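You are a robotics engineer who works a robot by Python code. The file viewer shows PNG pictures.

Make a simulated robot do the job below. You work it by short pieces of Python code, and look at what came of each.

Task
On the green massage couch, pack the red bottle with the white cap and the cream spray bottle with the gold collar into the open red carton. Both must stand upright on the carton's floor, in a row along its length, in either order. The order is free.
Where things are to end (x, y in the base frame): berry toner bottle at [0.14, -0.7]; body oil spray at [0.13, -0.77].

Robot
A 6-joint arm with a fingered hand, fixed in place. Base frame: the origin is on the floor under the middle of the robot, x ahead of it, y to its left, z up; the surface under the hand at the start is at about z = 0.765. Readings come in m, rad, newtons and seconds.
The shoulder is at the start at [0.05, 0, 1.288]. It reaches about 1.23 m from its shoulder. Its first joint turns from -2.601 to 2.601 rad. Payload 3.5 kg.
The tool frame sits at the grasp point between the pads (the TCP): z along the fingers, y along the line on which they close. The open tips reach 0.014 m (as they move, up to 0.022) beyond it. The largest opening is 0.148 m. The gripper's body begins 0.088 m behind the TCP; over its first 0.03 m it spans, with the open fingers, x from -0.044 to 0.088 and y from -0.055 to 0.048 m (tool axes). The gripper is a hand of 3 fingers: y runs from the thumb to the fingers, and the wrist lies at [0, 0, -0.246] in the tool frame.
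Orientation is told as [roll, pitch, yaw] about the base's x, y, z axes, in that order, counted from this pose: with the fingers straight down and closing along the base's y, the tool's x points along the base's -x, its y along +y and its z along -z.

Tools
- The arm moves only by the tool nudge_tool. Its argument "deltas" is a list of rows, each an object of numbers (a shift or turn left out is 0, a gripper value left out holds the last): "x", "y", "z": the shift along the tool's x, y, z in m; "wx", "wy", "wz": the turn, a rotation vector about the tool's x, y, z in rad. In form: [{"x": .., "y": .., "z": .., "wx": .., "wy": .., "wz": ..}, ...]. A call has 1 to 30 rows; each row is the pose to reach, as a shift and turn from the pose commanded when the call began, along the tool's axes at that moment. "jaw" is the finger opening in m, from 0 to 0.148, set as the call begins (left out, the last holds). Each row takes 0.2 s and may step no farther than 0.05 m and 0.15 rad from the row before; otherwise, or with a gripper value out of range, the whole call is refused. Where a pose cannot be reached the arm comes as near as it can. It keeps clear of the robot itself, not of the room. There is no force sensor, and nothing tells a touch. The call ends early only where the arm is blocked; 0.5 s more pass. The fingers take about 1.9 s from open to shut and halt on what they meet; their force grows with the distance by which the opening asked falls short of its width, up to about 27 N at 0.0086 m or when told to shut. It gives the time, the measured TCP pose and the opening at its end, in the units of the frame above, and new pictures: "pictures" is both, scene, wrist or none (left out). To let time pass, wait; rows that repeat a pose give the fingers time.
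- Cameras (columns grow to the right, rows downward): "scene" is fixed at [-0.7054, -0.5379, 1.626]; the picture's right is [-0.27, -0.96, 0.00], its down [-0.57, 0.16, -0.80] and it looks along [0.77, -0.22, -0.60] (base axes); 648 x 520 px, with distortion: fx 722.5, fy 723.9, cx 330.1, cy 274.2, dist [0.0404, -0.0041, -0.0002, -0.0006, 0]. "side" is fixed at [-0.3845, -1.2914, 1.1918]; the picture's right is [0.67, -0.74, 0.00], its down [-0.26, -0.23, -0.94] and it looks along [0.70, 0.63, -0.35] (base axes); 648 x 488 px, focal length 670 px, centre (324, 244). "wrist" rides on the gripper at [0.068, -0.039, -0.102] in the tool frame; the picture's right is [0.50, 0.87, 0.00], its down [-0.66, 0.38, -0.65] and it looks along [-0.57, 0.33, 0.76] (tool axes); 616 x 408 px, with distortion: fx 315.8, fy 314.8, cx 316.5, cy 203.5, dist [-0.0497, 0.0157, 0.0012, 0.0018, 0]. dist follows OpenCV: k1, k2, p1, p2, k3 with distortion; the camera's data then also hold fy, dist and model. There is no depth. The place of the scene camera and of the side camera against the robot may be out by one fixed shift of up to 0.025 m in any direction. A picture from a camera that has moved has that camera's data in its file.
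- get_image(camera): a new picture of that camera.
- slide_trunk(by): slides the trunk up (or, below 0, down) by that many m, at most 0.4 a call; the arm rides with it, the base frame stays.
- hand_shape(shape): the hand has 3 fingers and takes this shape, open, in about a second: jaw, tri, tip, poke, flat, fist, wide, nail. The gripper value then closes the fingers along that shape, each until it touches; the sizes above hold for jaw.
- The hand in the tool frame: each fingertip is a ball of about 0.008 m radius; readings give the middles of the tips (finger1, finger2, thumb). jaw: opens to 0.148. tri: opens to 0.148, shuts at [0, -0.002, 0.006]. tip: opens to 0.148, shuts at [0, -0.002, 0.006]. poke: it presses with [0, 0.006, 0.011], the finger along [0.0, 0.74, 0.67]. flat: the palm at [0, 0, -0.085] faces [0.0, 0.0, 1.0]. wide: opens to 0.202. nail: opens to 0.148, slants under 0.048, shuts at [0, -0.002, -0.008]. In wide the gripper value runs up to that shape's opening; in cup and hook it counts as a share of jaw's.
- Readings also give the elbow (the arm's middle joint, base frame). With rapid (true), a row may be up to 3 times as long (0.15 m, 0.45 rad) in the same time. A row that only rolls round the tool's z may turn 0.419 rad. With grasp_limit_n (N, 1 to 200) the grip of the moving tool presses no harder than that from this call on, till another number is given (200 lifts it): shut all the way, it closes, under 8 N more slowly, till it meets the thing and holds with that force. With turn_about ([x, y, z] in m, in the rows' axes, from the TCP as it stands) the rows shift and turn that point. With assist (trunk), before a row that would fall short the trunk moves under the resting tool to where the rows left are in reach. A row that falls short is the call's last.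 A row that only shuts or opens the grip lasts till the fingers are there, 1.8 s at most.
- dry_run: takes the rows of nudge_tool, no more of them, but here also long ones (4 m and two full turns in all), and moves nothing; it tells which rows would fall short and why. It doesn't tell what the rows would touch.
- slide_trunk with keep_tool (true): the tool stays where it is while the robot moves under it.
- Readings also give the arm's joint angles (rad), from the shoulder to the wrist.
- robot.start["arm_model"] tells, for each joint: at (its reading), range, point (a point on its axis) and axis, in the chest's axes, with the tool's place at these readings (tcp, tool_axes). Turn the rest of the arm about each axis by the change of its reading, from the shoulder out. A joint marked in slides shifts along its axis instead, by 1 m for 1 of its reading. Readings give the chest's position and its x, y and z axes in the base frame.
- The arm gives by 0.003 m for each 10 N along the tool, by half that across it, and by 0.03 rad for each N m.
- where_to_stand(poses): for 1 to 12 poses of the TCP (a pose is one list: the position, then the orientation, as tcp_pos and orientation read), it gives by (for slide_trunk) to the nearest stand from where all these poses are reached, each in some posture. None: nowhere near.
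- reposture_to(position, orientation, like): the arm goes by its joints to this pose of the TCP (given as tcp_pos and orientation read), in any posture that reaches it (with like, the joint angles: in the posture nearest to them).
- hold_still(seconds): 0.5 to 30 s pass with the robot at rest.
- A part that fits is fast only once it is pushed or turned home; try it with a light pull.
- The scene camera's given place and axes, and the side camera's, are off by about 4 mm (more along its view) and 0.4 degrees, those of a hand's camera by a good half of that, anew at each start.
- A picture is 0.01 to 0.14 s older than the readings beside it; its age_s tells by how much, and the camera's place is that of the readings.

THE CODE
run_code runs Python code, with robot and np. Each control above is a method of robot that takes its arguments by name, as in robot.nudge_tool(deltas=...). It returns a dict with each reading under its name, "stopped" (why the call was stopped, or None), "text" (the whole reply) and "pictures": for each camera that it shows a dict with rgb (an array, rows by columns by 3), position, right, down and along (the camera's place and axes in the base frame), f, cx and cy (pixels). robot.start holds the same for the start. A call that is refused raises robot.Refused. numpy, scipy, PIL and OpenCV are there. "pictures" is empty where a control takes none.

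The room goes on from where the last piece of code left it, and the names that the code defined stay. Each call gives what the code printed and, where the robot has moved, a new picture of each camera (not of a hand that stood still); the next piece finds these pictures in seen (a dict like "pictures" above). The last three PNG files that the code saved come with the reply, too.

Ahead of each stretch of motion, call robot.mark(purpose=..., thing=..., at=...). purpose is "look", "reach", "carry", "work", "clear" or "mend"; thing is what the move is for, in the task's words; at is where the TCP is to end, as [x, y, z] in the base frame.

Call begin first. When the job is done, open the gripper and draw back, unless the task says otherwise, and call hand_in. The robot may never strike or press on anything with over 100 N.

Request:
begin()

```text
The code runs in /workdir/runs/start0.
time: 0.0
tcp_pos: [0.293, -0.5474, 1.0427]
orientation: [-0.001, 0.0, 0.0]
gripper_width: 0.1478
shape: jaw
fingertips: [[0.0702, 0.0405, 0.0063], [-0.0715, 0.0408, 0.006], [0.0005, -0.0825, 0.0053]]
joint angles: [1.152, 0.0, 0.08, 0.08, 0.0, -1.571, -2.723]
elbow: [0.2547, -0.4558, 1.2864]
trunk travel left (down, up): [-0.803, 0.167]
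chest position: [0.0003, -0.0008, 1.2885]
chest axes: [[1.0, 0.0, 0.0001], [0.0, 1.0, 0.0], [-0.0001, 0.0, 1.0]]
at 0 s; pictures: scene, wrist, side
```

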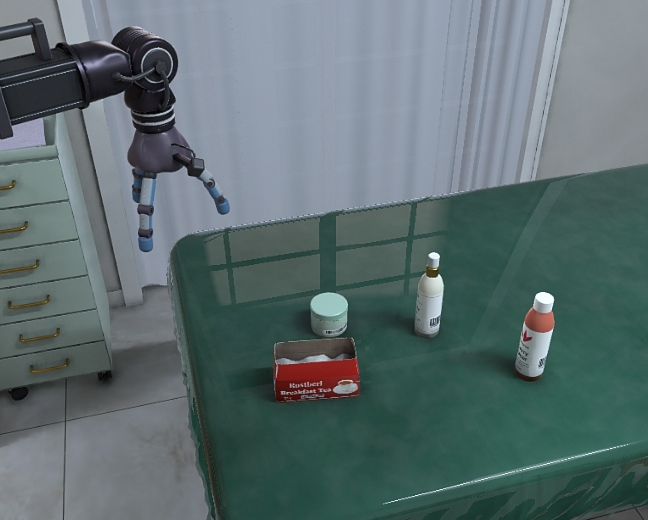

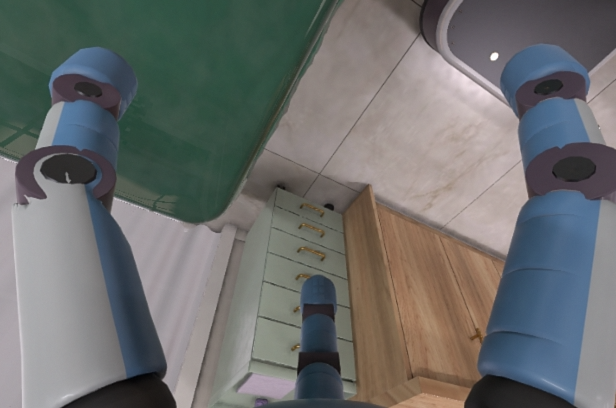

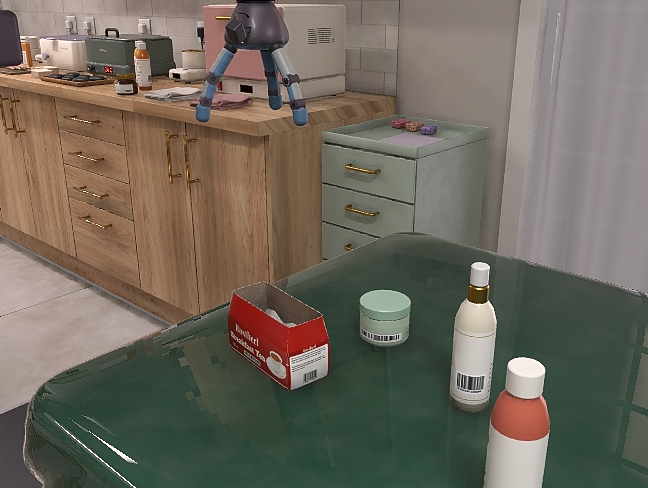

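```python
from PIL import Image
import cv2, json
print({k:(v if k!='pictures' else list(v)) for k,v in robot.start.items()})
P=robot.start['pictures']
for k in P: print(k,{a:b for a,b in P[k].items() if a!='rgb'})
def crop(p,box,s,name):
    im=Image.fromarray(p['rgb']).crop(box); im=im.resize((im.width*s,im.height*s),Image.BICUBIC); im.save(name)
crop(P['scene'],(255,275,385,415),7,'a.png')
crop(P['side'],(215,265,345,400),7,'b.png')
crop(P['scene'],(400,240,570,390),6,'c.png')
```

```text
{'stopped': None, 'text': 'time: 0.0\ntcp_pos: [0.293, -0.5474, 1.0427]\norientation: [-0.001, 0.0, 0.0]\ngripper_width: 0.1478\nshape: jaw\nfingertips: [[0.0702, 0.0405, 0.0063], [-0.0715, 0.0408, 0.006], [0.0005, -0.0825, 0.0053]]\njoint angles: [1.152, 0.0, 0.08, 0.08, 0.0, -1.571, -2.723]\nelbow: [0.2547, -0.4558, 1.2864]\ntrunk travel left (down, up): [-0.803, 0.167]\nchest position: [0.0003, -0.0008, 1.2885]\nchest axes: [[1.0, 0.0, 0.0001], [0.0, 1.0, 0.0], [-0.0001, 0.0, 1.0]]', 'time': 0.0, 'tcp_pos': [0.293, -0.5474, 1.0427], 'orientation': [-0.001, 0.0, 0.0], 'gripper_width': 0.1478, 'shape': 'jaw', 'fingertips': [[0.0702, 0.0405, 0.0063], [-0.0715, 0.0408, 0.006], [0.0005, -0.0825, 0.0053]], 'joint angles': [1.152, 0.0, 0.08, 0.08, 0.0, -1.571, -2.723], 'elbow': [0.2547, -0.4558, 1.2864], 'trunk travel left (down, up)': [-0.803, 0.167], 'chest position': [0.0003, -0.0008, 1.2885], 'chest axes': [[1.0, 0.0, 0.0001], [0.0, 1.0, 0.0], [-0.0001, 0.0, 1.0]], 'pictures': ['scene', 'wrist', 'side'], 'arm_model': {'at': [1.15139, 0.0, 0.07976, 0.07976, -0.00017, -1.5708, -2.72219], 'range': [[-2.56563, 2.56563], [0.0, 0.0], [0.0, 0.27925], [0.0, 0.27925], [-2.86234, 2.86234], [-2.00713, 2.00713], [-3.00197, 3.00197]], 'point': [[0.0501, 0.0, -0.1099], [0.0501, 0.0, 0.0001], [0.2128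, -0.3651, 0.0001], [0.2534, -0.4561, 0.0001], [0.2534, -0.4561, 0.0001], [0.2941, -0.5475, 0.0001], [0.2941, -0.5475, -0.0649]], 'axis': [[-0.0001, 0.0, -1.0], [0.0, 0.0, 0.0], [0.4071, -0.9134, 0.0], [0.4071, -0.9134, 0.0], [0.4071, -0.9134, 0.0], [-0.9134, -0.4071, 0.0002], [-0.0002, -0.0001, -1.0]], 'slides': [False, False, True, True, False, False, False], 'tcp': [0.2941, -0.5475, -0.2456], 'tool_axes': [[-1.0, 0.0, 0.0002], [0.0, 1.0, -0.0001], [-0.0002, -0.0001, -1.0]]}}
scene {'position': array([-0.7054, -0.5379,  1.626 ]), 'right': array([-0.2745, -0.9616,  0.    ]), 'down': array([-0.574 ,  0.1638, -0.8023]), 'along': array([ 0.7715, -0.2202, -0.597 ]), 'f': 722.5, 'cx': 330.1, 'cy': 274.2, 'fy': 723.9, 'dist': array([ 0.0404, -0.0041, -0.0002, -0.0006,  0.    ]), 'model': 'radial', 'age_s': 0.098}
wrist {'position': array([ 0.2267, -0.5857,  1.1442]), 'right': array([-0.4998,  0.8661, -0.001 ]), 'down': array([0.6555, 0.3789, 0.6533]), 'along': array([ 0.5662,  0.3259, -0.7572]), 'f': 315.8, 'cx': 316.5, 'cy': 203.5, 'fy': 314.8, 'dist': array([-0.0497,  0.0157,  0.0012,  0.0018,  0.    ]), 'model': 'radial', 'age_s': 0.033}
side {'position': array([-0.3845, -1.2914,  1.1918]), 'right': array([ 0.6683, -0.7438,  0.    ]), 'down': array([-0.2613, -0.2348, -0.9363]), 'along': array([ 0.6964,  0.6257, -0.3513]), 'f': 670.4, 'cx': 324.0, 'cy': 244.0, 'age_s': 0.09}
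at 0 s; pictures: a.png, b.png, c.png
```

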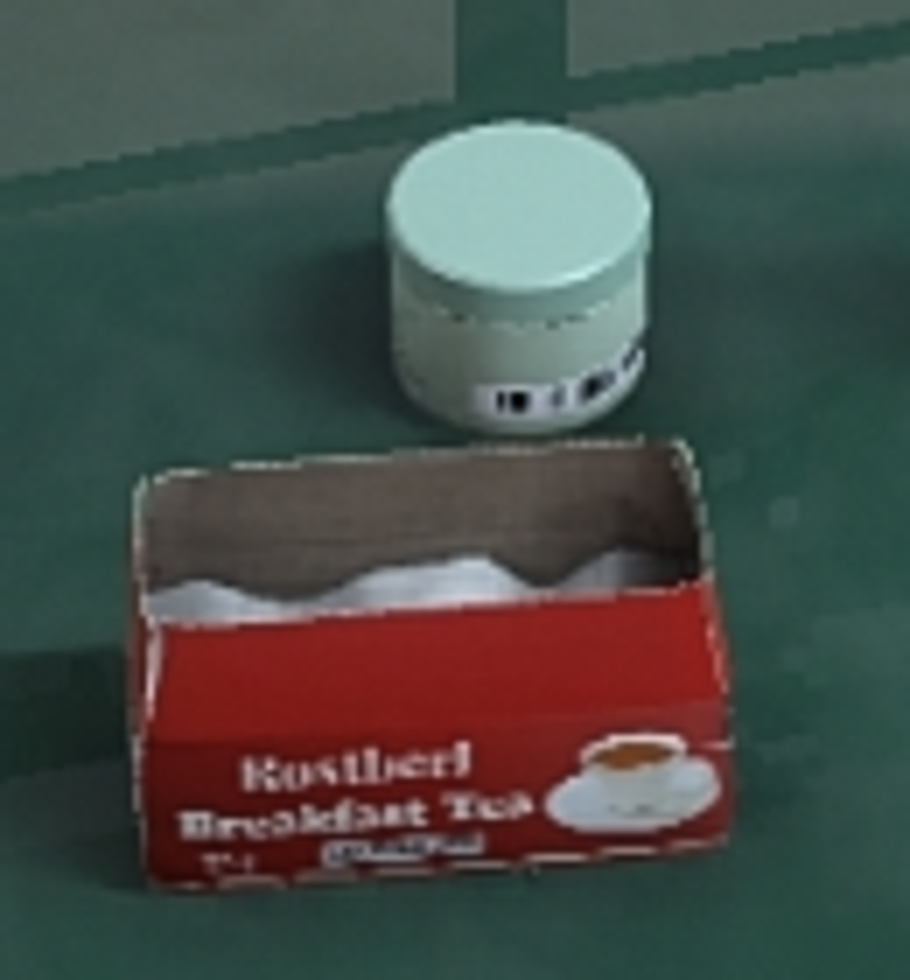

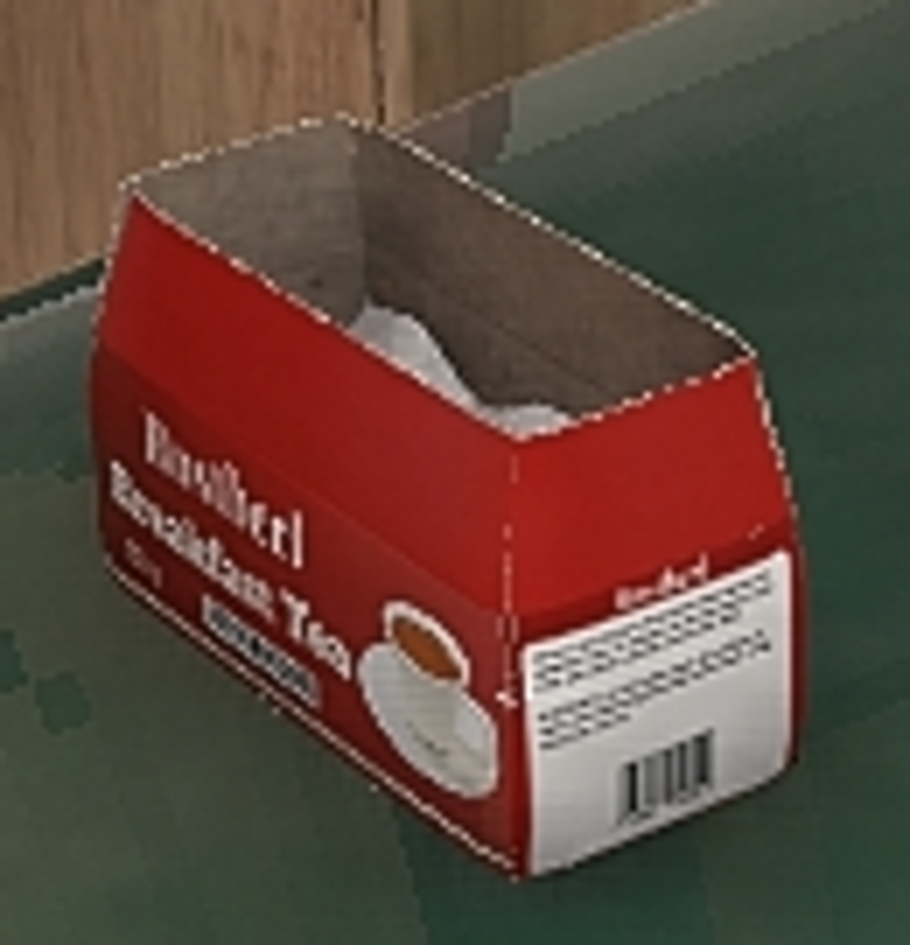

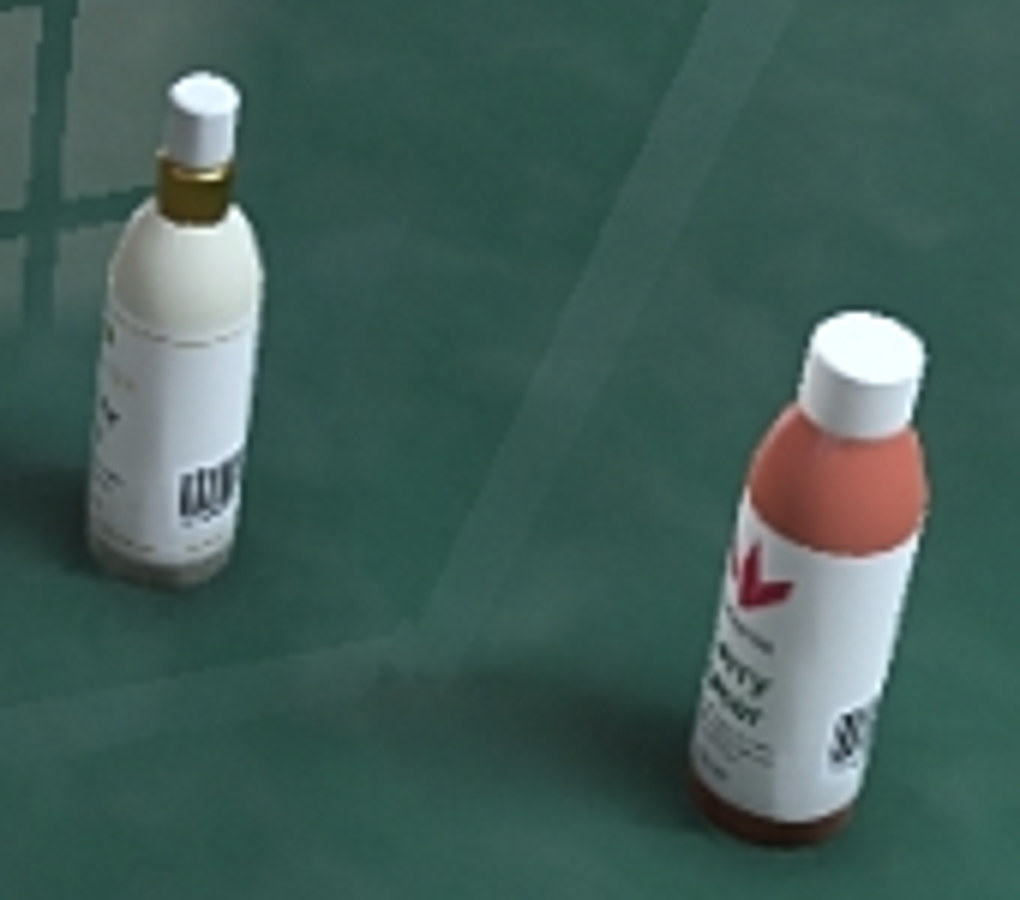

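```python
crop(P['scene'],(120,160,240,260),8,'a.png')
crop(P['side'],(185,40,320,135),8,'b.png')
crop(P['side'],(430,250,570,488),5,'c.png')
```

```text
at 0 s; pictures: a.png, b.png, c.png
```

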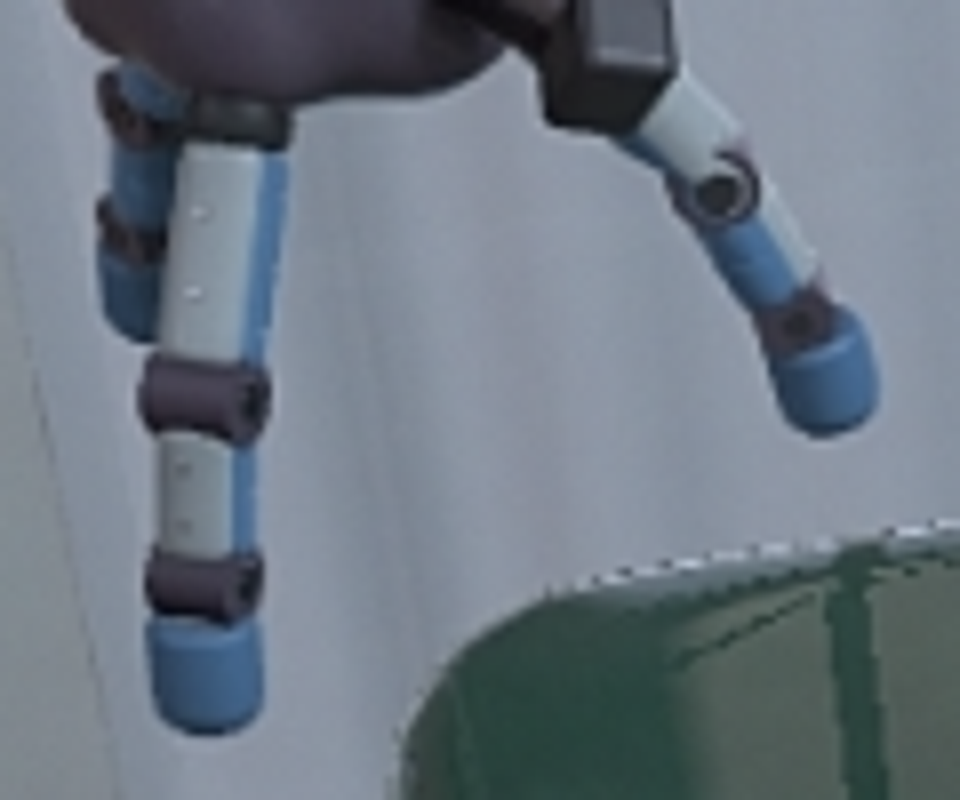

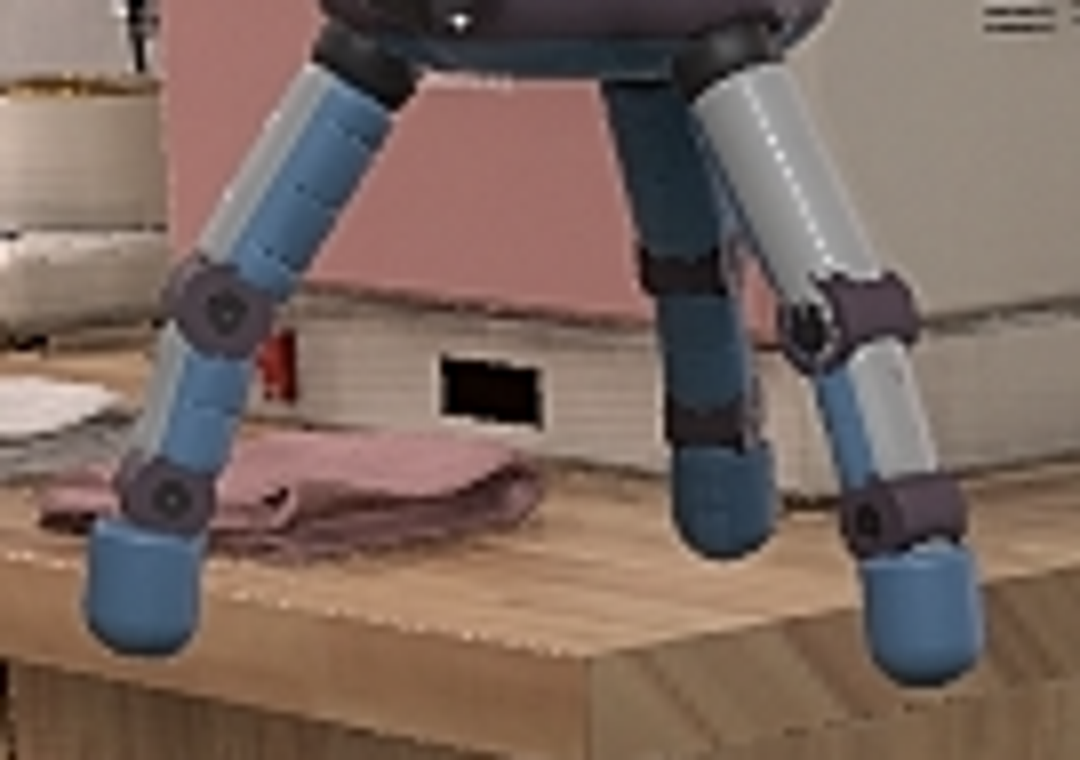

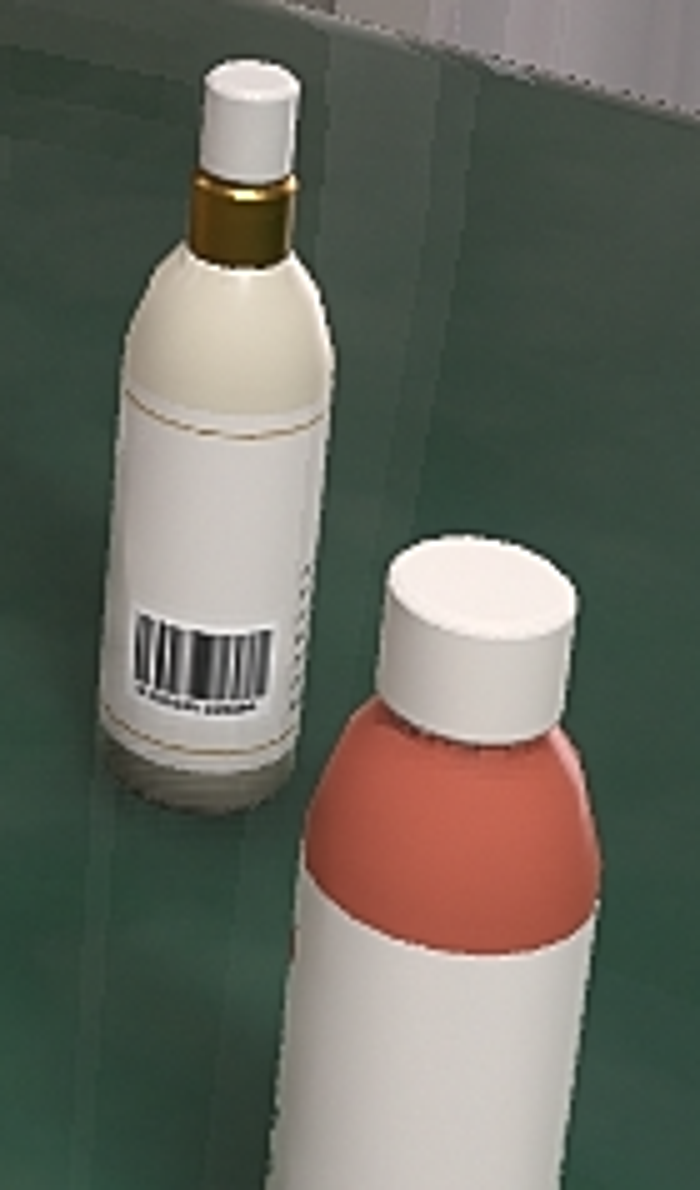

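```python
from scipy.spatial.transform import Rotation as Rot
def K(p): return np.array([[p['f'],0,p['cx']],[0,p.get('fy',p['f']),p['cy']],[0,0,1]])
def D(p): return np.array(p.get('dist',np.zeros(5)),float)
def RC(p): return np.array([p['right'],p['down'],p['along']])
def ray(p,uv):
    n=cv2.undistortPoints(np.array([[uv]],float),K(p),D(p))[0,0]
    d=RC(p).T@np.array([n[0],n[1],1]); return np.array(p['position']),d/np.linalg.norm(d)
def proj(p,X):
    X=np.atleast_2d(X).astype(float); c=(X-p['position'])@RC(p).T
    return cv2.projectPoints(c,np.zeros(3),np.zeros(3),K(p),D(p))[0][:,0]
def tri(*obs):
    A=np.zeros((3,3));b=np.zeros(3);rs=[ray(*o) for o in obs]
    for o,d in rs:
        M=np.eye(3)-np.outer(d,d);A+=M;b+=M@o
    X=np.linalg.solve(A,b)
    return X,[np.linalg.norm(np.cross(X-o,d)) for o,d in rs]
def onz(p,uv,z):
    o,d=ray(p,uv); return o+d*(z-o[2])/d[2]
def un(box,s,u,v): return (box[0]+u/s-0.5,box[1]+v/s-0.5)
R0=np.diag([-1.,1,-1])
def Rof(ori): return Rot.from_euler('xyz',ori).as_matrix()@R0
np.set_printoptions(precision=4,suppress=True)
S,Sd=P['scene'],P['side']
st=robot.start
tips=np.array(st['tcp_pos'])+np.array(st['fingertips'])@Rof(st['orientation']).T
print(tips)
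print(proj(S,tips),proj(Sd,tips))
o1=[un((120,160),8,207,685),un((120,160),8,145,295),un((120,160),8,825,388)]
o2=[un((185,40),8,141,605),un((185,40),8,723,508),un((185,40),8,922,635)]
print(np.array(o1),np.array(o2))
for a,b,t in zip(o1,o2,tips):
    X,e=tri((S,a),(Sd,b)); print(X,e,X-t)
pts={'spraytop':(un((400,240),6,204,93),un((430,250),5,252,78)),
'redtop':(un((400,240),6,867,346),un((430,250),5,482,587)),
'jartop':(un((255,275),7,518,205),(385,300.5)),
'c_near_left':(un((255,275),7,160,628),un((215,265),7,128,186)),
'c_near_right':(un((255,275),7,708,582),un((215,265),7,516,438)),
'c_far_right':(un((255,275),7,682,440),un((215,265),7,757,354)),
'c_far_left':(un((255,275),7,145,478),un((215,265),7,348,117)),
'b_near_left':(un((255,275),7,148,892),un((215,265),7,104,572)),
'b_near_right':(un((255,275),7,730,850),un((215,265),7,520,882)),
}
for k,(a,b) in pts.items(): print(k,*tri((S,a),(Sd,b)))
```

```text
[[ 0.2228 -0.5069  1.0364]
 [ 0.3645 -0.5066  1.0367]
 [ 0.2925 -0.6299  1.0375]]
[[135.6786 236.7946]
 [129.3874 189.6284]
 [212.5022 200.6968]] [[201.0171 107.3792]
 [271.7494  96.5422]
 [295.7585 110.0504]]
[[145.375 245.125]
 [137.625 196.375]
 [222.625 208.   ]] [[202.125 115.125]
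 [274.875 103.   ]
 [299.75  118.875]]
[ 0.2139 -0.5187  1.0267] [np.float64(0.0012033165753771924), np.float64(0.0012033165753773556)] [-0.0089 -0.0118 -0.0097]
[ 0.3592 -0.5178  1.027 ] [np.float64(0.0014621890990612059), np.float64(0.0014621890990613167)] [-0.0053 -0.0112 -0.0097]
[ 0.2852 -0.6439  1.027 ] [np.float64(0.0008773263053190478), np.float64(0.0008773263053190261)] [-0.0073 -0.014  -0.0105]
spraytop [ 0.206  -0.9794  0.9247] [np.float64(0.0005656899646434827), np.float64(0.0005656899646433975)]
redtop [ 0.0582 -1.1045  0.9192] [np.float64(0.00010939456866597441), np.float64(0.00010939456866593143)]
jartop [ 0.2682 -0.8128  0.8085] [np.float64(0.0011952961900834206), np.float64(0.0011952961900836727)]
c_near_left [ 0.1147 -0.6856  0.8351] [np.float64(0.0017562932846275521), np.float64(0.0017562932846277503)]
c_near_right [ 0.0925 -0.8077  0.8362] [np.float64(0.0006897614559357189), np.float64(0.0006897614559358774)]
c_far_right [ 0.1407 -0.8166  0.836 ] [np.float64(0.0010048339603798396), np.float64(0.0010048339603798402)]
c_far_left [ 0.1631 -0.6929  0.8356] [np.float64(0.0011617949504607553), np.float64(0.0011617949504611035)]
b_near_left [ 0.1107 -0.6784  0.7554] [np.float64(0.0009492509881225245), np.float64(0.0009492509881226061)]
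b_near_right [ 0.0857 -0.8126  0.7569] [np.float64(0.0016878318458707143), np.float64(0.0016878318458707102)]
at 0 s; pictures: none, as the robot has not moved
```

```python
OFF=np.array([0.0072,0.0123,0.010])
def fix(p):
    q=dict(p); q['position']=np.array(p['position'])+OFF; return q
def row(p0,Ra,p,Rb):
    d=Ra.T@(np.array(p)-p0); w=Rot.from_matrix(Ra.T@Rb).as_rotvec()
    return dict(zip(['x','y','z','wx','wy','wz'],map(float,[*d,*w])))
pc=np.array(st['tcp_pos']); Rc=Rof(st['orientation'])
for p,o in [((0.213,-0.967,1.0),(0,0,0)),((0.213,-0.967,0.91),(0,0,0)),((0.065,-1.092,0.92),(0,0,0)),((0.065,-1.092,0.92),(-0.35,0,0)),((0.065,-1.092,0.92),(-0.40,0,0)),((0.065,-1.092,0.92),(-0.45,0,0))]:
    r=robot.dry_run(deltas=[row(pc,Rc,p,Rof(o))]); print(p,o,r['text'],'\n')
print(robot.where_to_stand(poses=[[0.065,-1.092,0.92,-0.42,0,0]])['text'])
```

```text
(0.213, -0.967, 1.0) (0, 0, 0) would fall short: row 1 (row 1: the arm can't take that pose from this posture; short by 0.406 m and 0.0 rad; no clear posture reaches the last pose from here; with assist the robot looks for a place from which the rows are in reach)
fingertips at the last pose, as now bent (base frame): [[0.143, -0.926, 0.994], [0.285, -0.926, 0.993], [0.214, -1.049, 0.993]] 

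(0.213, -0.967, 0.91) (0, 0, 0) would fall short: row 1 (row 1: the arm can't take that pose from this posture; short by 0.443 m and 0.0 rad; no clear posture reaches the last pose from here; with assist the robot looks for a place from which the rows are in reach)
fingertips at the last pose, as now bent (base frame): [[0.143, -0.926, 0.904], [0.285, -0.926, 0.903], [0.214, -1.049, 0.903]] 

(0.065, -1.092, 0.92) (0, 0, 0) would fall short: row 1 (row 1: the arm can't take that pose from this posture; short by 0.592 m and 0.0 rad; no clear posture reaches the last pose from here; with assist the robot looks for a place from which the rows are in reach)
fingertips at the last pose, as now bent (base frame): [[-0.005, -1.051, 0.913], [0.137, -1.051, 0.913], [0.066, -1.174, 0.913]] 

(0.065, -1.092, 0.92) (-0.35, 0, 0) would fall short: row 1 (row 1: the arm can't take that pose from this posture; short by 0.592 m and 0.332 rad; no clear posture reaches the last pose from here; with assist the robot looks for a place from which the rows are in reach)
fingertips at the last pose, as now bent (base frame): [[-0.005, -1.056, 0.9], [0.137, -1.056, 0.9], [0.066, -1.171, 0.942]] 

(0.065, -1.092, 0.92) (-0.4, 0, 0) would fall short: row 1 (row 1: the arm can't take that pose from this posture; short by 0.592 m and 0.384 rad; no clear posture reaches the last pose from here; with assist the robot looks for a place from which the rows are in reach)
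fingertips at the last pose, as now bent (base frame): [[-0.005, -1.057, 0.898], [0.137, -1.057, 0.898], [0.066, -1.17, 0.946]] 

(0.065, -1.092, 0.92) (-0.45, 0, 0) would fall short: row 1 (row 1: the arm can't take that pose from this posture; short by 0.592 m and 0.436 rad; no clear posture reaches the last pose from here; with assist the robot looks for a place from which the rows are in reach)
fingertips at the last pose, as now bent (base frame): [[-0.005, -1.058, 0.896], [0.137, -1.058, 0.896], [0.066, -1.168, 0.95]] 

by: None
at 0 s; pictures: scene, wrist, side
```

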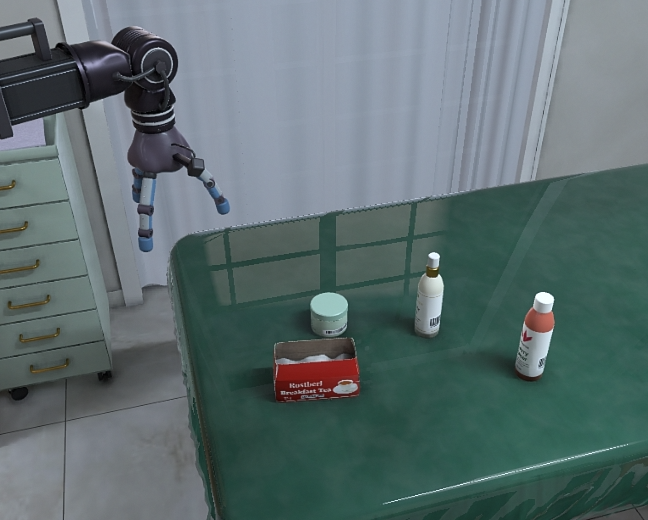

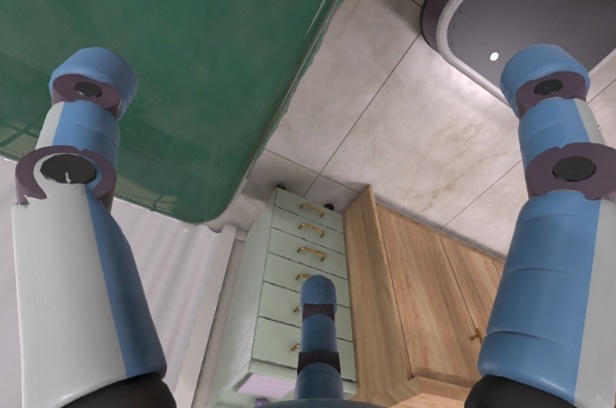

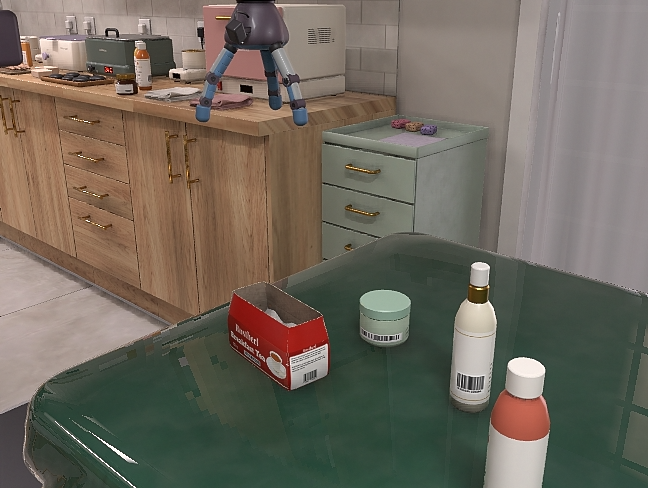

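```python
for p,o in [((0.213,-0.967,1.0427),(0,0,0)),((0.293,-0.5474,1.0327),(0,0,0)),((0.293,-0.5474,1.0127),(0,0,0)),((0.293,-0.5474,0.99),(0,0,0)),((0.293,-0.5474,0.92),(0,0,0)),((0.293,-0.5474,1.1),(0,0,0)),((0.293,-0.5474,1.0427),(-0.42,0,0)),((0.293,-0.5474,1.064),(-0.42,0,0)),((0.065,-1.092,1.064),(-0.42,0,0))]:
    r=robot.dry_run(deltas=[row(pc,Rc,p,Rof(o))]); print(p,o,r['text'].split('\n')[0],'\n')
print(r.keys())
for ps in [[0.213,-0.967,0.92,0,0,0],[0.213,-0.967,1.0427,0,0,0],[0.14,-0.7,0.92,0,0,0],[0.065,-1.092,0.92,-0.5,0,0],[0.065,-1.092,0.92,-0.6,0,0],[0.065,-1.092,0.92,-0.8,0,0],[0.065,-1.092,0.92,-1.2,0,0],[0.065,-1.092,0.92,-1.57,0,0],[0.065,-1.092,0.92,0.5,0,0]]:
    print(ps,robot.where_to_stand(poses=[ps])['text'])
```

```text
(0.213, -0.967, 1.0427) (0, 0, 0) every row is in reach 

(0.293, -0.5474, 1.0327) (0, 0, 0) would fall short: row 1 (row 1: the arm can't take that pose from this posture; short by 0.01 m and 0.0 rad; no clear posture reaches the last pose from here; with assist the robot looks for a place from which the rows are in reach) 

(0.293, -0.5474, 1.0127) (0, 0, 0) would fall short: row 1 (row 1: the arm can't take that pose from this posture; short by 0.029 m and 0.0 rad; no clear posture reaches the last pose from here; with assist the robot looks for a place from which the rows are in reach) 

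(0.293, -0.5474, 0.99) (0, 0, 0) would fall short: row 1 (row 1: the arm can't take that pose from this posture; short by 0.052 m and 0.0 rad; no clear posture reaches the last pose from here; with assist the robot looks for a place from which the rows are in reach) 

(0.293, -0.5474, 0.92) (0, 0, 0) would fall short: row 1 (row 1: the arm can't take that pose from this posture; short by 0.122 m and 0.0 rad; no clear posture reaches the last pose from here; with assist the robot looks for a place from which the rows are in reach) 

(0.293, -0.5474, 1.1) (0, 0, 0) would fall short: row 1 (row 1: the arm can't take that pose from this posture; short by 0.058 m and 0.0 rad; no clear posture reaches the last pose from here; with assist the robot looks for a place from which the rows are in reach) 

(0.293, -0.5474, 1.0427) (-0.42, 0, 0) would fall short: row 1 (row 1: the arm can't take that pose from this posture; short by 0.002 m and 0.279 rad; no clear posture reaches the last pose from here; it does with the tool turned by [0.524, 0.0, 0.0] rad about the base axes; with assist the robot looks for a place from which the rows are in reach) 

(0.293, -0.5474, 1.064) (-0.42, 0, 0) would fall short: row 1 (row 1: the arm can't take that pose from this posture; short by 0.022 m and 0.384 rad; another posture of the arm reaches the last pose; with assist the robot looks for a place from which the rows are in reach) 

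(0.065, -1.092, 1.064) (-0.42, 0, 0) would fall short: row 1 (row 1: the arm can't take that pose from this posture; short by 0.541 m and 0.384 rad; no clear posture reaches the last pose from here; with assist the robot looks for a place from which the rows are in reach) 

dict_keys(['stopped', 'text', 'would fall short', 'fingertips at the last pose, as now bent (base frame)', 'pictures'])
[0.213, -0.967, 0.92, 0, 0, 0] by: None
[0.213, -0.967, 1.0427, 0, 0, 0] by: None
[0.14, -0.7, 0.92, 0, 0, 0] by: None
[0.065, -1.092, 0.92, -0.5, 0, 0] by: None
[0.065, -1.092, 0.92, -0.6, 0, 0] by: None
[0.065, -1.092, 0.92, -0.8, 0, 0] by: None
[0.065, -1.092, 0.92, -1.2, 0, 0] by: None
[0.065, -1.092, 0.92, -1.57, 0, 0] by: None
[0.065, -1.092, 0.92, 0.5, 0, 0] by: None
at 0 s; pictures: scene, wrist, side
```

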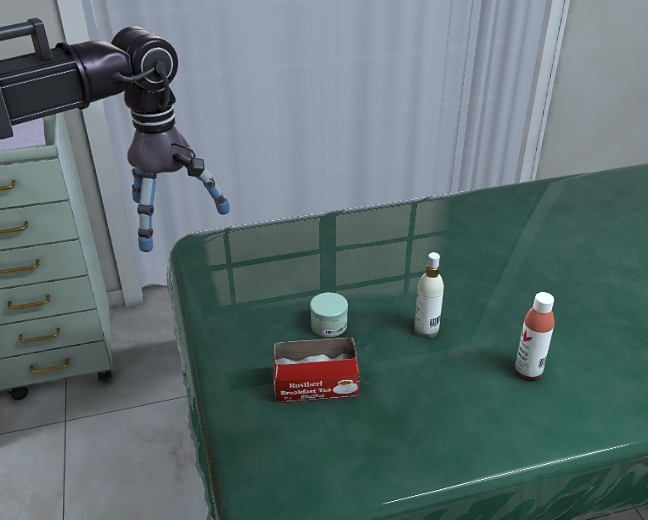

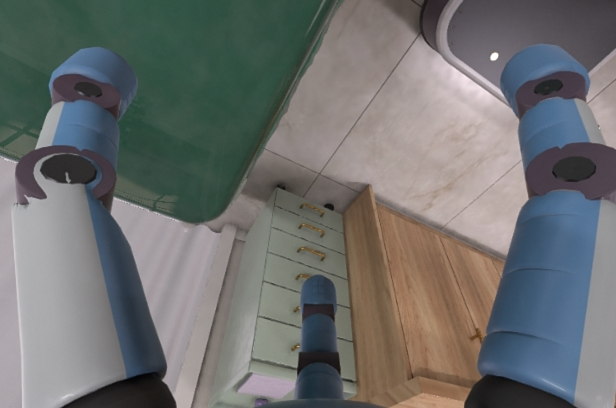

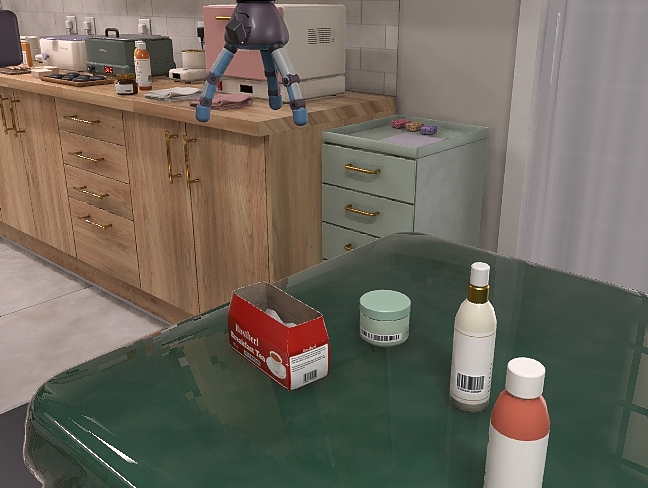

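```python
L=0.2456; SH=np.array([0.0504,-0.0008])
zw=pc[2]+L
def tilt_R(t,az,yaw=0.0):
    # hand leans outward by t toward azimuth az (rad from -y toward +x)
    u=np.array([np.sin(az),-np.cos(az),0]); ax=np.cross([0,0,-1.],u)
    return Rot.from_rotvec(ax*t).as_matrix()@Rot.from_euler('z',yaw).as_matrix()@R0
for t in [0.36,0.38,0.39,0.40,0.42,0.44]:
    Rb=tilt_R(t,0.0135); p=np.array([0.065,-1.092,zw-L*np.cos(t)])
    rows=[]
    for s in np.linspace(0,1,16)[1:]:
        q=pc+(p-pc)*s; q[2]=zw-L*np.cos(t*s); rows.append(row(pc,Rc,q,tilt_R(t*s,0.0135)))
    print(t,robot.dry_run(deltas=rows)['text'].split('\n')[0])
S,Sd=fix(P['scene']),fix(P['side'])
def circ(c,r,ax=(0,0,1),n=72):
    ax=np.array(ax,float);ax/=np.linalg.norm(ax);a=np.cross(ax,[1,0,0]);a/=np.linalg.norm(a);b=np.cross(ax,a)
    th=np.linspace(0,2*np.pi,n); return np.array(c)+r*(np.outer(np.cos(th),a)+np.outer(np.sin(th),b))
def overlay(p,box,s,curves,name=None,col=(255,255,0)):
    im=np.array(Image.fromarray(p['rgb']).crop(box).resize(((box[2]-box[0])*s,(box[3]-box[1])*s),Image.BICUBIC))
    for c in curves:
        uv=(proj(p,c)+0.5-np.array(box[:2]))*s-0.5
        cv2.polylines(im,[np.round(uv*16).astype(np.int32)],False,col,1,cv2.LINE_AA,4)
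    if name: Image.fromarray(im).save(name)
    return im
ZT=0.766
redprof=[(0.0,0.021),(0.012,0.0232),(0.108,0.0232),(0.12,0.0228),(0.142,0.0145),(0.163,0.0145)]
sprprof=[(0.0,0.020),(0.012,0.022),(0.10,0.022),(0.112,0.0215),(0.133,0.0105),(0.149,0.0105),(0.169,0.0095)]
red0=np.array([0.0654,-1.0922,ZT]); spr0=np.array([0.2132,-0.9671,ZT])
def bottle(b,prof,ax=(0,0,1)):
    ax=np.array(ax,float); return [circ(b+ax*h,r,ax) for h,r in prof]
overlay(S,(400,240,570,390),6,bottle(red0,redprof)+bottle(spr0,sprprof),'a.png')
_=overlay(Sd,(430,250,570,488),5,bottle(red0,redprof)+bottle(spr0,sprprof),'b.png')
```

```text
0.36 would fall short: row 11, 12, 13, 14, 15 (row 11: joint 6 at its end (1 is at the shoulder); short by 0.021 m and 0.035 rad; no clear posture reaches the last pose from here; with assist the robot looks for a place from which the rows are in reach)
0.38 would fall short: row 11, 12, 13, 14, 15 (row 11: joint 6 at its end (1 is at the shoulder); short by 0.021 m and 0.035 rad; no clear posture reaches the last pose from here; with assist the robot looks for a place from which the rows are in reach)
0.39 would fall short: row 11, 12, 13, 14, 15 (row 11: joint 6 at its end (1 is at the shoulder); short by 0.021 m and 0.035 rad; no clear posture reaches the last pose from here; with assist the robot looks for a place from which the rows are in reach)
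0.4 would fall short: row 11, 12, 13, 14, 15 (row 11: joint 6 at its end (1 is at the shoulder); short by 0.021 m and 0.035 rad; no clear posture reaches the last pose from here; with assist the robot looks for a place from which the rows are in reach)
0.42 would fall short: row 11, 12, 13, 14, 15 (row 11: joint 6 at its end (1 is at the shoulder); short by 0.02 m and 0.035 rad; no clear posture reaches the last pose from here; with assist the robot looks for a place from which the rows are in reach)
0.44 would fall short: row 11, 12, 13, 14, 15 (row 11: joint 6 at its end (1 is at the shoulder); short by 0.011 m and 0.035 rad; no clear posture reaches the last pose from here; with assist the robot looks for a place from which the rows are in reach)
at 0 s; pictures: scene, wrist, side, a.png, b.png
```

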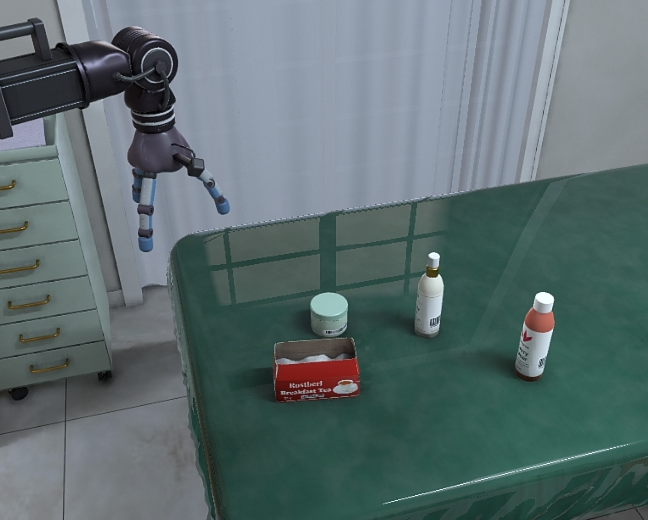

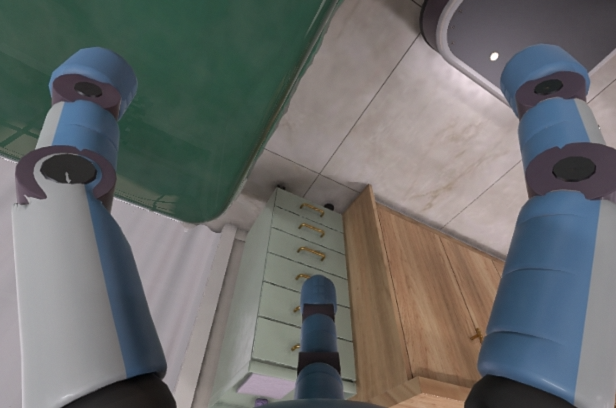

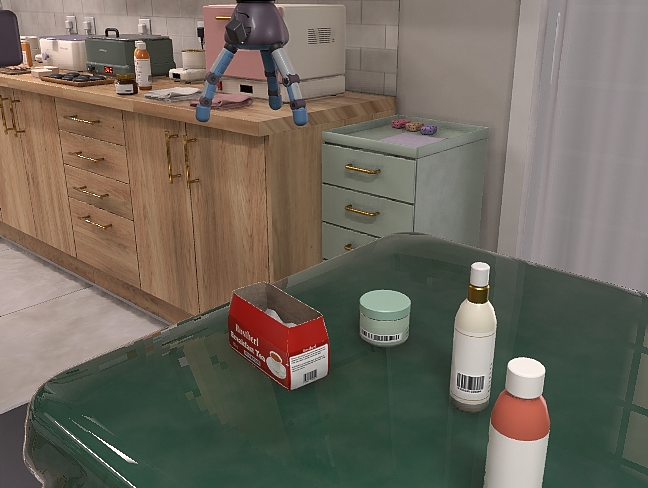

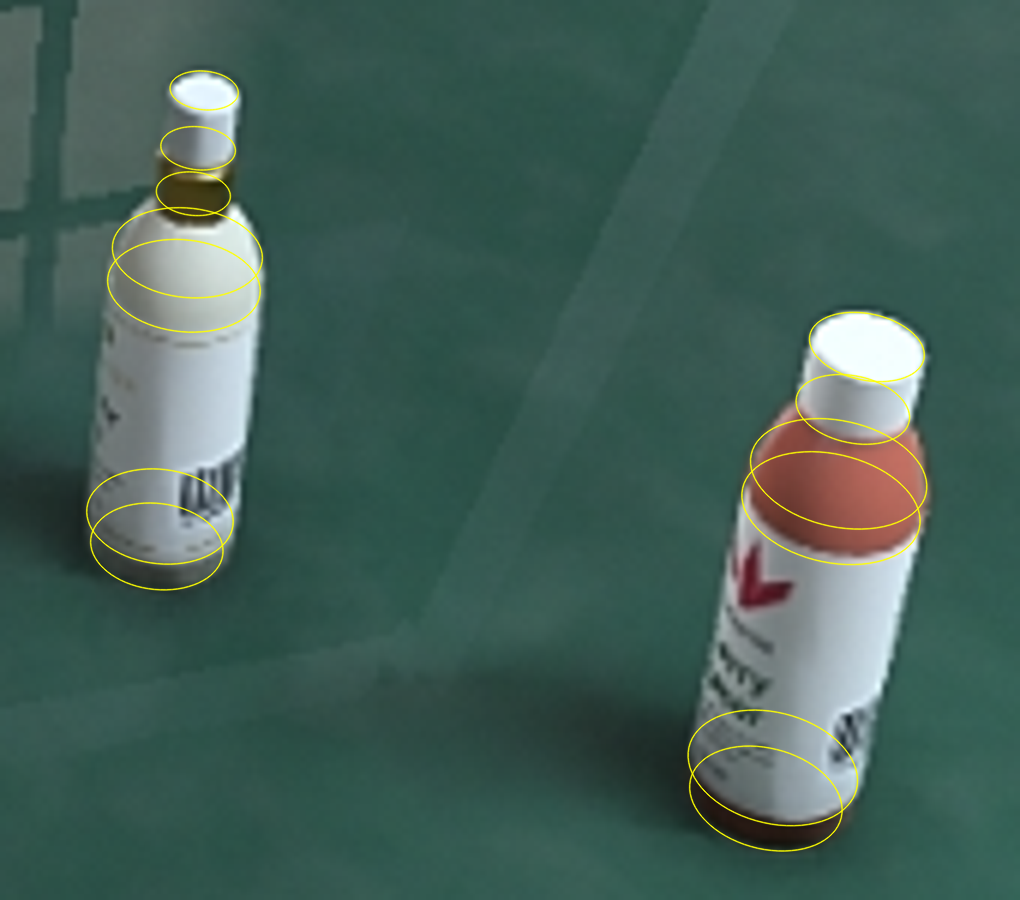

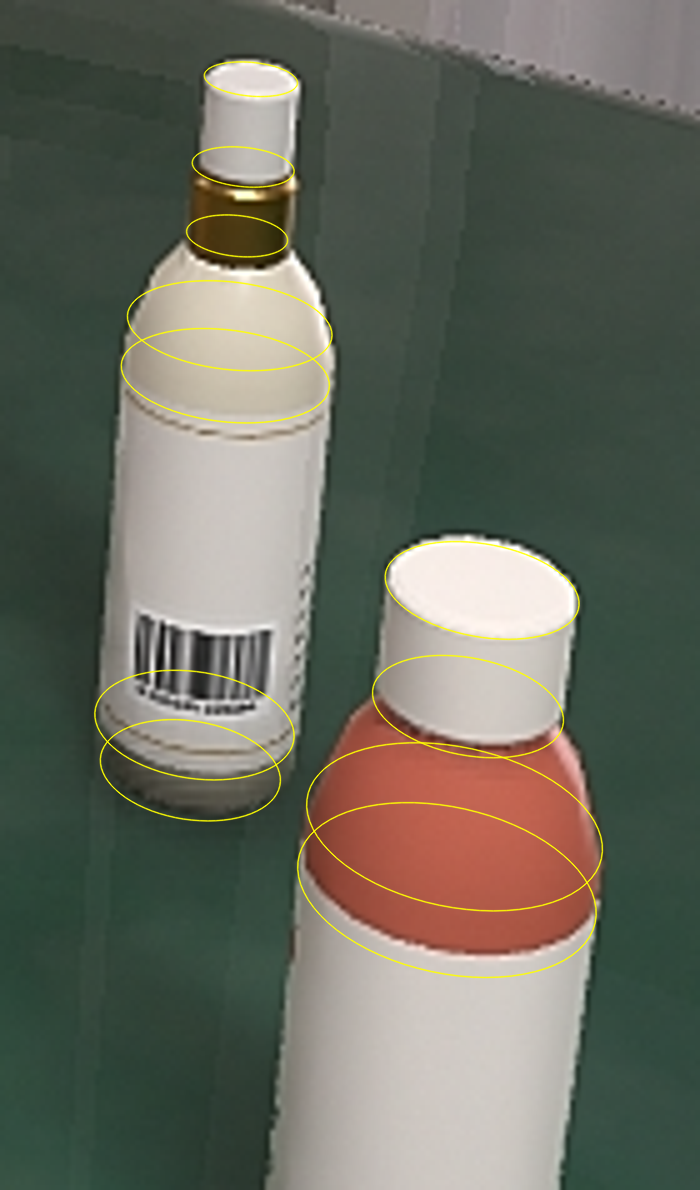

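```python
cmd_p=np.array([0.2936,-0.5475,1.0428]); cmd_R=R0.copy()
def hand_R(t,yaw): return Rot.from_euler('z',yaw).as_matrix()@Rot.from_euler('x',-t).as_matrix()@R0
state=dict(t=0.0,yaw=0.0)
def plan(xy,t,yaw,n,via=None):
    zw=cmd_p[2]+L*np.cos(state['t']); rows=[]
    for k in range(1,n+1):
        u=k/n; s=0.5*(u*u*(3-2*u))+0.5*(0.5-0.5*np.cos(np.pi*u))
        a=cmd_p[:2]; b=np.array(xy)
        q=a+(b-a)*s if via is None else (1-s)**2*a+2*s*(1-s)*np.array(via)+s*s*b
        tt=state['t']+(t-state['t'])*s; yy=state['yaw']+(yaw-state['yaw'])*s
        p=np.array([*q,zw-L*np.cos(tt)]); R=hand_R(tt,yy); rows.append(row(cmd_p,cmd_R,p,R))
    return rows,p,R
for t in [0.39,0.40,0.41,0.42,0.43]:
  for yaw in [-0.2,-0.28]:
    rows,p,R=plan((0.065,-1.092),t,yaw,20)
    print(t,yaw,robot.dry_run(deltas=rows)['text'].split('\n')[0][:140])
W=P['wrist']; Rm=Rof(st['orientation'])
cam_t=Rm.T@(W['position']-np.array(st['tcp_pos'])); cam_R=RC(W)@Rm
def wristcam(p,R):
    q=dict(W); q['position']=p+R@cam_t; A=cam_R@R.T; q['right'],q['down'],q['along']=A; return q
rim=np.array([[0.1219,-0.6733,0.846],[0.0997,-0.7954,0.846],[0.1479,-0.8043,0.846],[0.1703,-0.6806,0.846]])
for xy in [(0.13,-0.73),(0.15,-0.73),(0.16,-0.75)]:
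    rows,p,R=plan(xy,0.41,-0.22,10); w=wristcam(p,R); print(xy,w['position'],proj(w,rim).round())
```

```text
0.39 -0.2 would fall short: row 16, 17, 19, 20 (row 16: the arm is stretched; short by 0.021 m and 0.017 rad; no clear posture reaches the last pose f
0.39 -0.28 would fall short: row 16, 17, 19, 20 (row 16: the arm is stretched; short by 0.021 m and 0.017 rad; no clear posture reaches the last pose f
0.4 -0.2 would fall short: row 16, 17, 19, 20 (row 16: the arm is stretched; short by 0.021 m and 0.017 rad; no clear posture reaches the last pose f
0.4 -0.28 would fall short: row 16, 17, 19, 20 (row 16: the arm is stretched; short by 0.021 m and 0.017 rad; no clear posture reaches the last pose f
0.41 -0.2 would fall short: row 16, 17, 20 (row 16: the arm is stretched; short by 0.021 m and 0.017 rad; no clear posture reaches the last pose from 
0.41 -0.28 would fall short: row 16, 17, 19, 20 (row 16: the arm is stretched; short by 0.021 m and 0.017 rad; no clear posture reaches the last pose f
0.42 -0.2 would fall short: row 16, 17 (row 16: the arm is stretched; short by 0.021 m and 0.017 rad; no clear posture reaches the last pose from here
0.42 -0.28 would fall short: row 16, 17, 20 (row 16: the arm is stretched; short by 0.021 m and 0.017 rad; no clear posture reaches the last pose from 
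0.43 -0.2 would fall short: row 16, 17 (row 16: the arm can't take that pose from this posture; short by 0.022 m and 0.017 rad; no clear posture reach
0.43 -0.28 would fall short: row 16, 17 (row 16: the arm is stretched; short by 0.022 m and 0.017 rad; no clear posture reaches the last pose from here
(0.13, -0.73) [ 0.0664 -0.7104  1.1715] [[452. 112.]
 [345.  38.]
 [320.  83.]
 [420. 153.]]
(0.15, -0.73) [ 0.0864 -0.7104  1.1715] [[464.  92.]
 [353.  16.]
 [327.  64.]
 [430. 135.]]
(0.16, -0.75) [ 0.0964 -0.7304  1.1715] [[491.  91.]
 [377.  12.]
 [348.  62.]
 [454. 135.]]
at 0 s; pictures: scene, wrist, side
```

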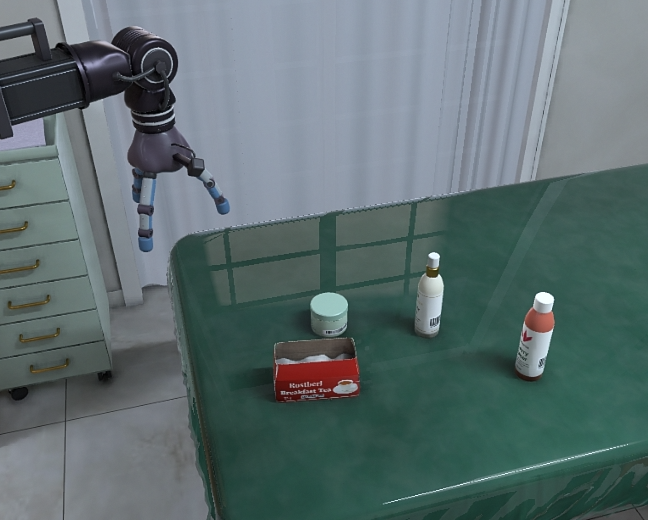

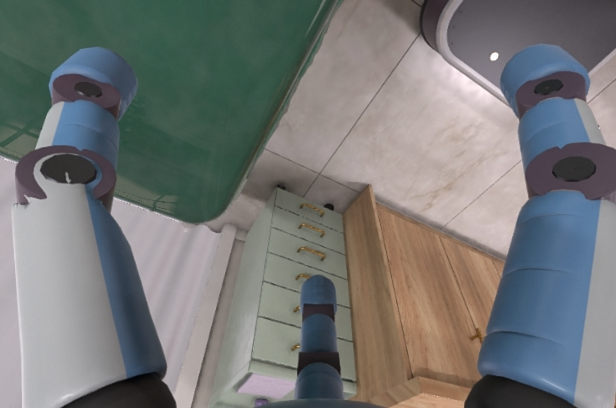

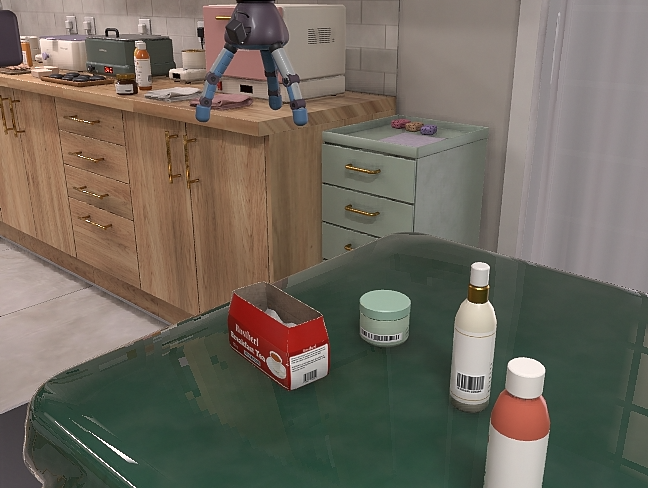

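```python
def poses_path(p0,t0,y0,xy,t,yaw,n):
    zw=p0[2]+L*np.cos(t0); out=[]
    for k in range(1,n+1):
        u=k/n; s=u*u*(3-2*u)
        q=p0[:2]+(np.array(xy)-p0[:2])*s; tt=t0+(t-t0)*s; yy=y0+(yaw-y0)*s
        out.append((np.array([*q,zw-L*np.cos(tt)]),hand_R(tt,yy)))
    return out
import io,contextlib
for t in [0.41,0.42,0.43,0.45]:
    a=poses_path(cmd_p,0,0,(0.15,-0.745),t,-0.2,10); b=poses_path(a[-1][0],t,-0.2,(0.065,-1.092),t,-0.2,14)
    rows=[row(cmd_p,cmd_R,p,R) for p,R in a+b]
    print(t,robot.dry_run(deltas=rows)['text'].split('\n')[0][:200])
    print([round(np.linalg.norm((p-R[:,2]*L)[:2]-SH),3) for p,R in b])
```

```text
0.41 would fall short: row 16, 17, 18, 24 (row 16: the arm can't take that pose from this posture; short by 0.025 m and 0.0 rad; no clear posture reaches the last pose from here; with assist the robot look
[np.float64(0.664), np.float64(0.677), np.float64(0.698), np.float64(0.724), np.float64(0.755), np.float64(0.789), np.float64(0.825), np.float64(0.861), np.float64(0.896), np.float64(0.928), np.float64(0.955), np.float64(0.977), np.float64(0.991), np.float64(0.996)]
0.42 would fall short: row 16, 17, 18 (row 16: the arm can't take that pose from this posture; short by 0.013 m and 0.0 rad; no clear posture reaches the last pose from here; with assist the robot looks fo
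[np.float64(0.662), np.float64(0.675), np.float64(0.696), np.float64(0.722), np.float64(0.753), np.float64(0.787), np.float64(0.823), np.float64(0.859), np.float64(0.894), np.float64(0.926), np.float64(0.953), np.float64(0.975), np.float64(0.989), np.float64(0.994)]
0.43 would fall short: row 16, 17, 18 (row 16: the arm can't take that pose from this posture; short by 0.013 m and 0.0 rad; no clear posture reaches the last pose from here; with assist the robot looks fo
[np.float64(0.66), np.float64(0.673), np.float64(0.694), np.float64(0.72), np.float64(0.751), np.float64(0.785), np.float64(0.821), np.float64(0.857), np.float64(0.892), np.float64(0.924), np.float64(0.951), np.float64(0.972), np.float64(0.986), np.float64(0.991)]
0.45 would fall short: row 16, 17, 18 (row 16: the arm can't take that pose from this posture; short by 0.013 m and 0.0 rad; no clear posture reaches the last pose from here; with assist the robot looks fo
[np.float64(0.656), np.float64(0.669), np.float64(0.689), np.float64(0.716), np.float64(0.747), np.float64(0.781), np.float64(0.817), np.float64(0.853), np.float64(0.887), np.float64(0.919), np.float64(0.947), np.float64(0.968), np.float64(0.982), np.float64(0.987)]
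at 0 s; pictures: scene, wrist, side
```

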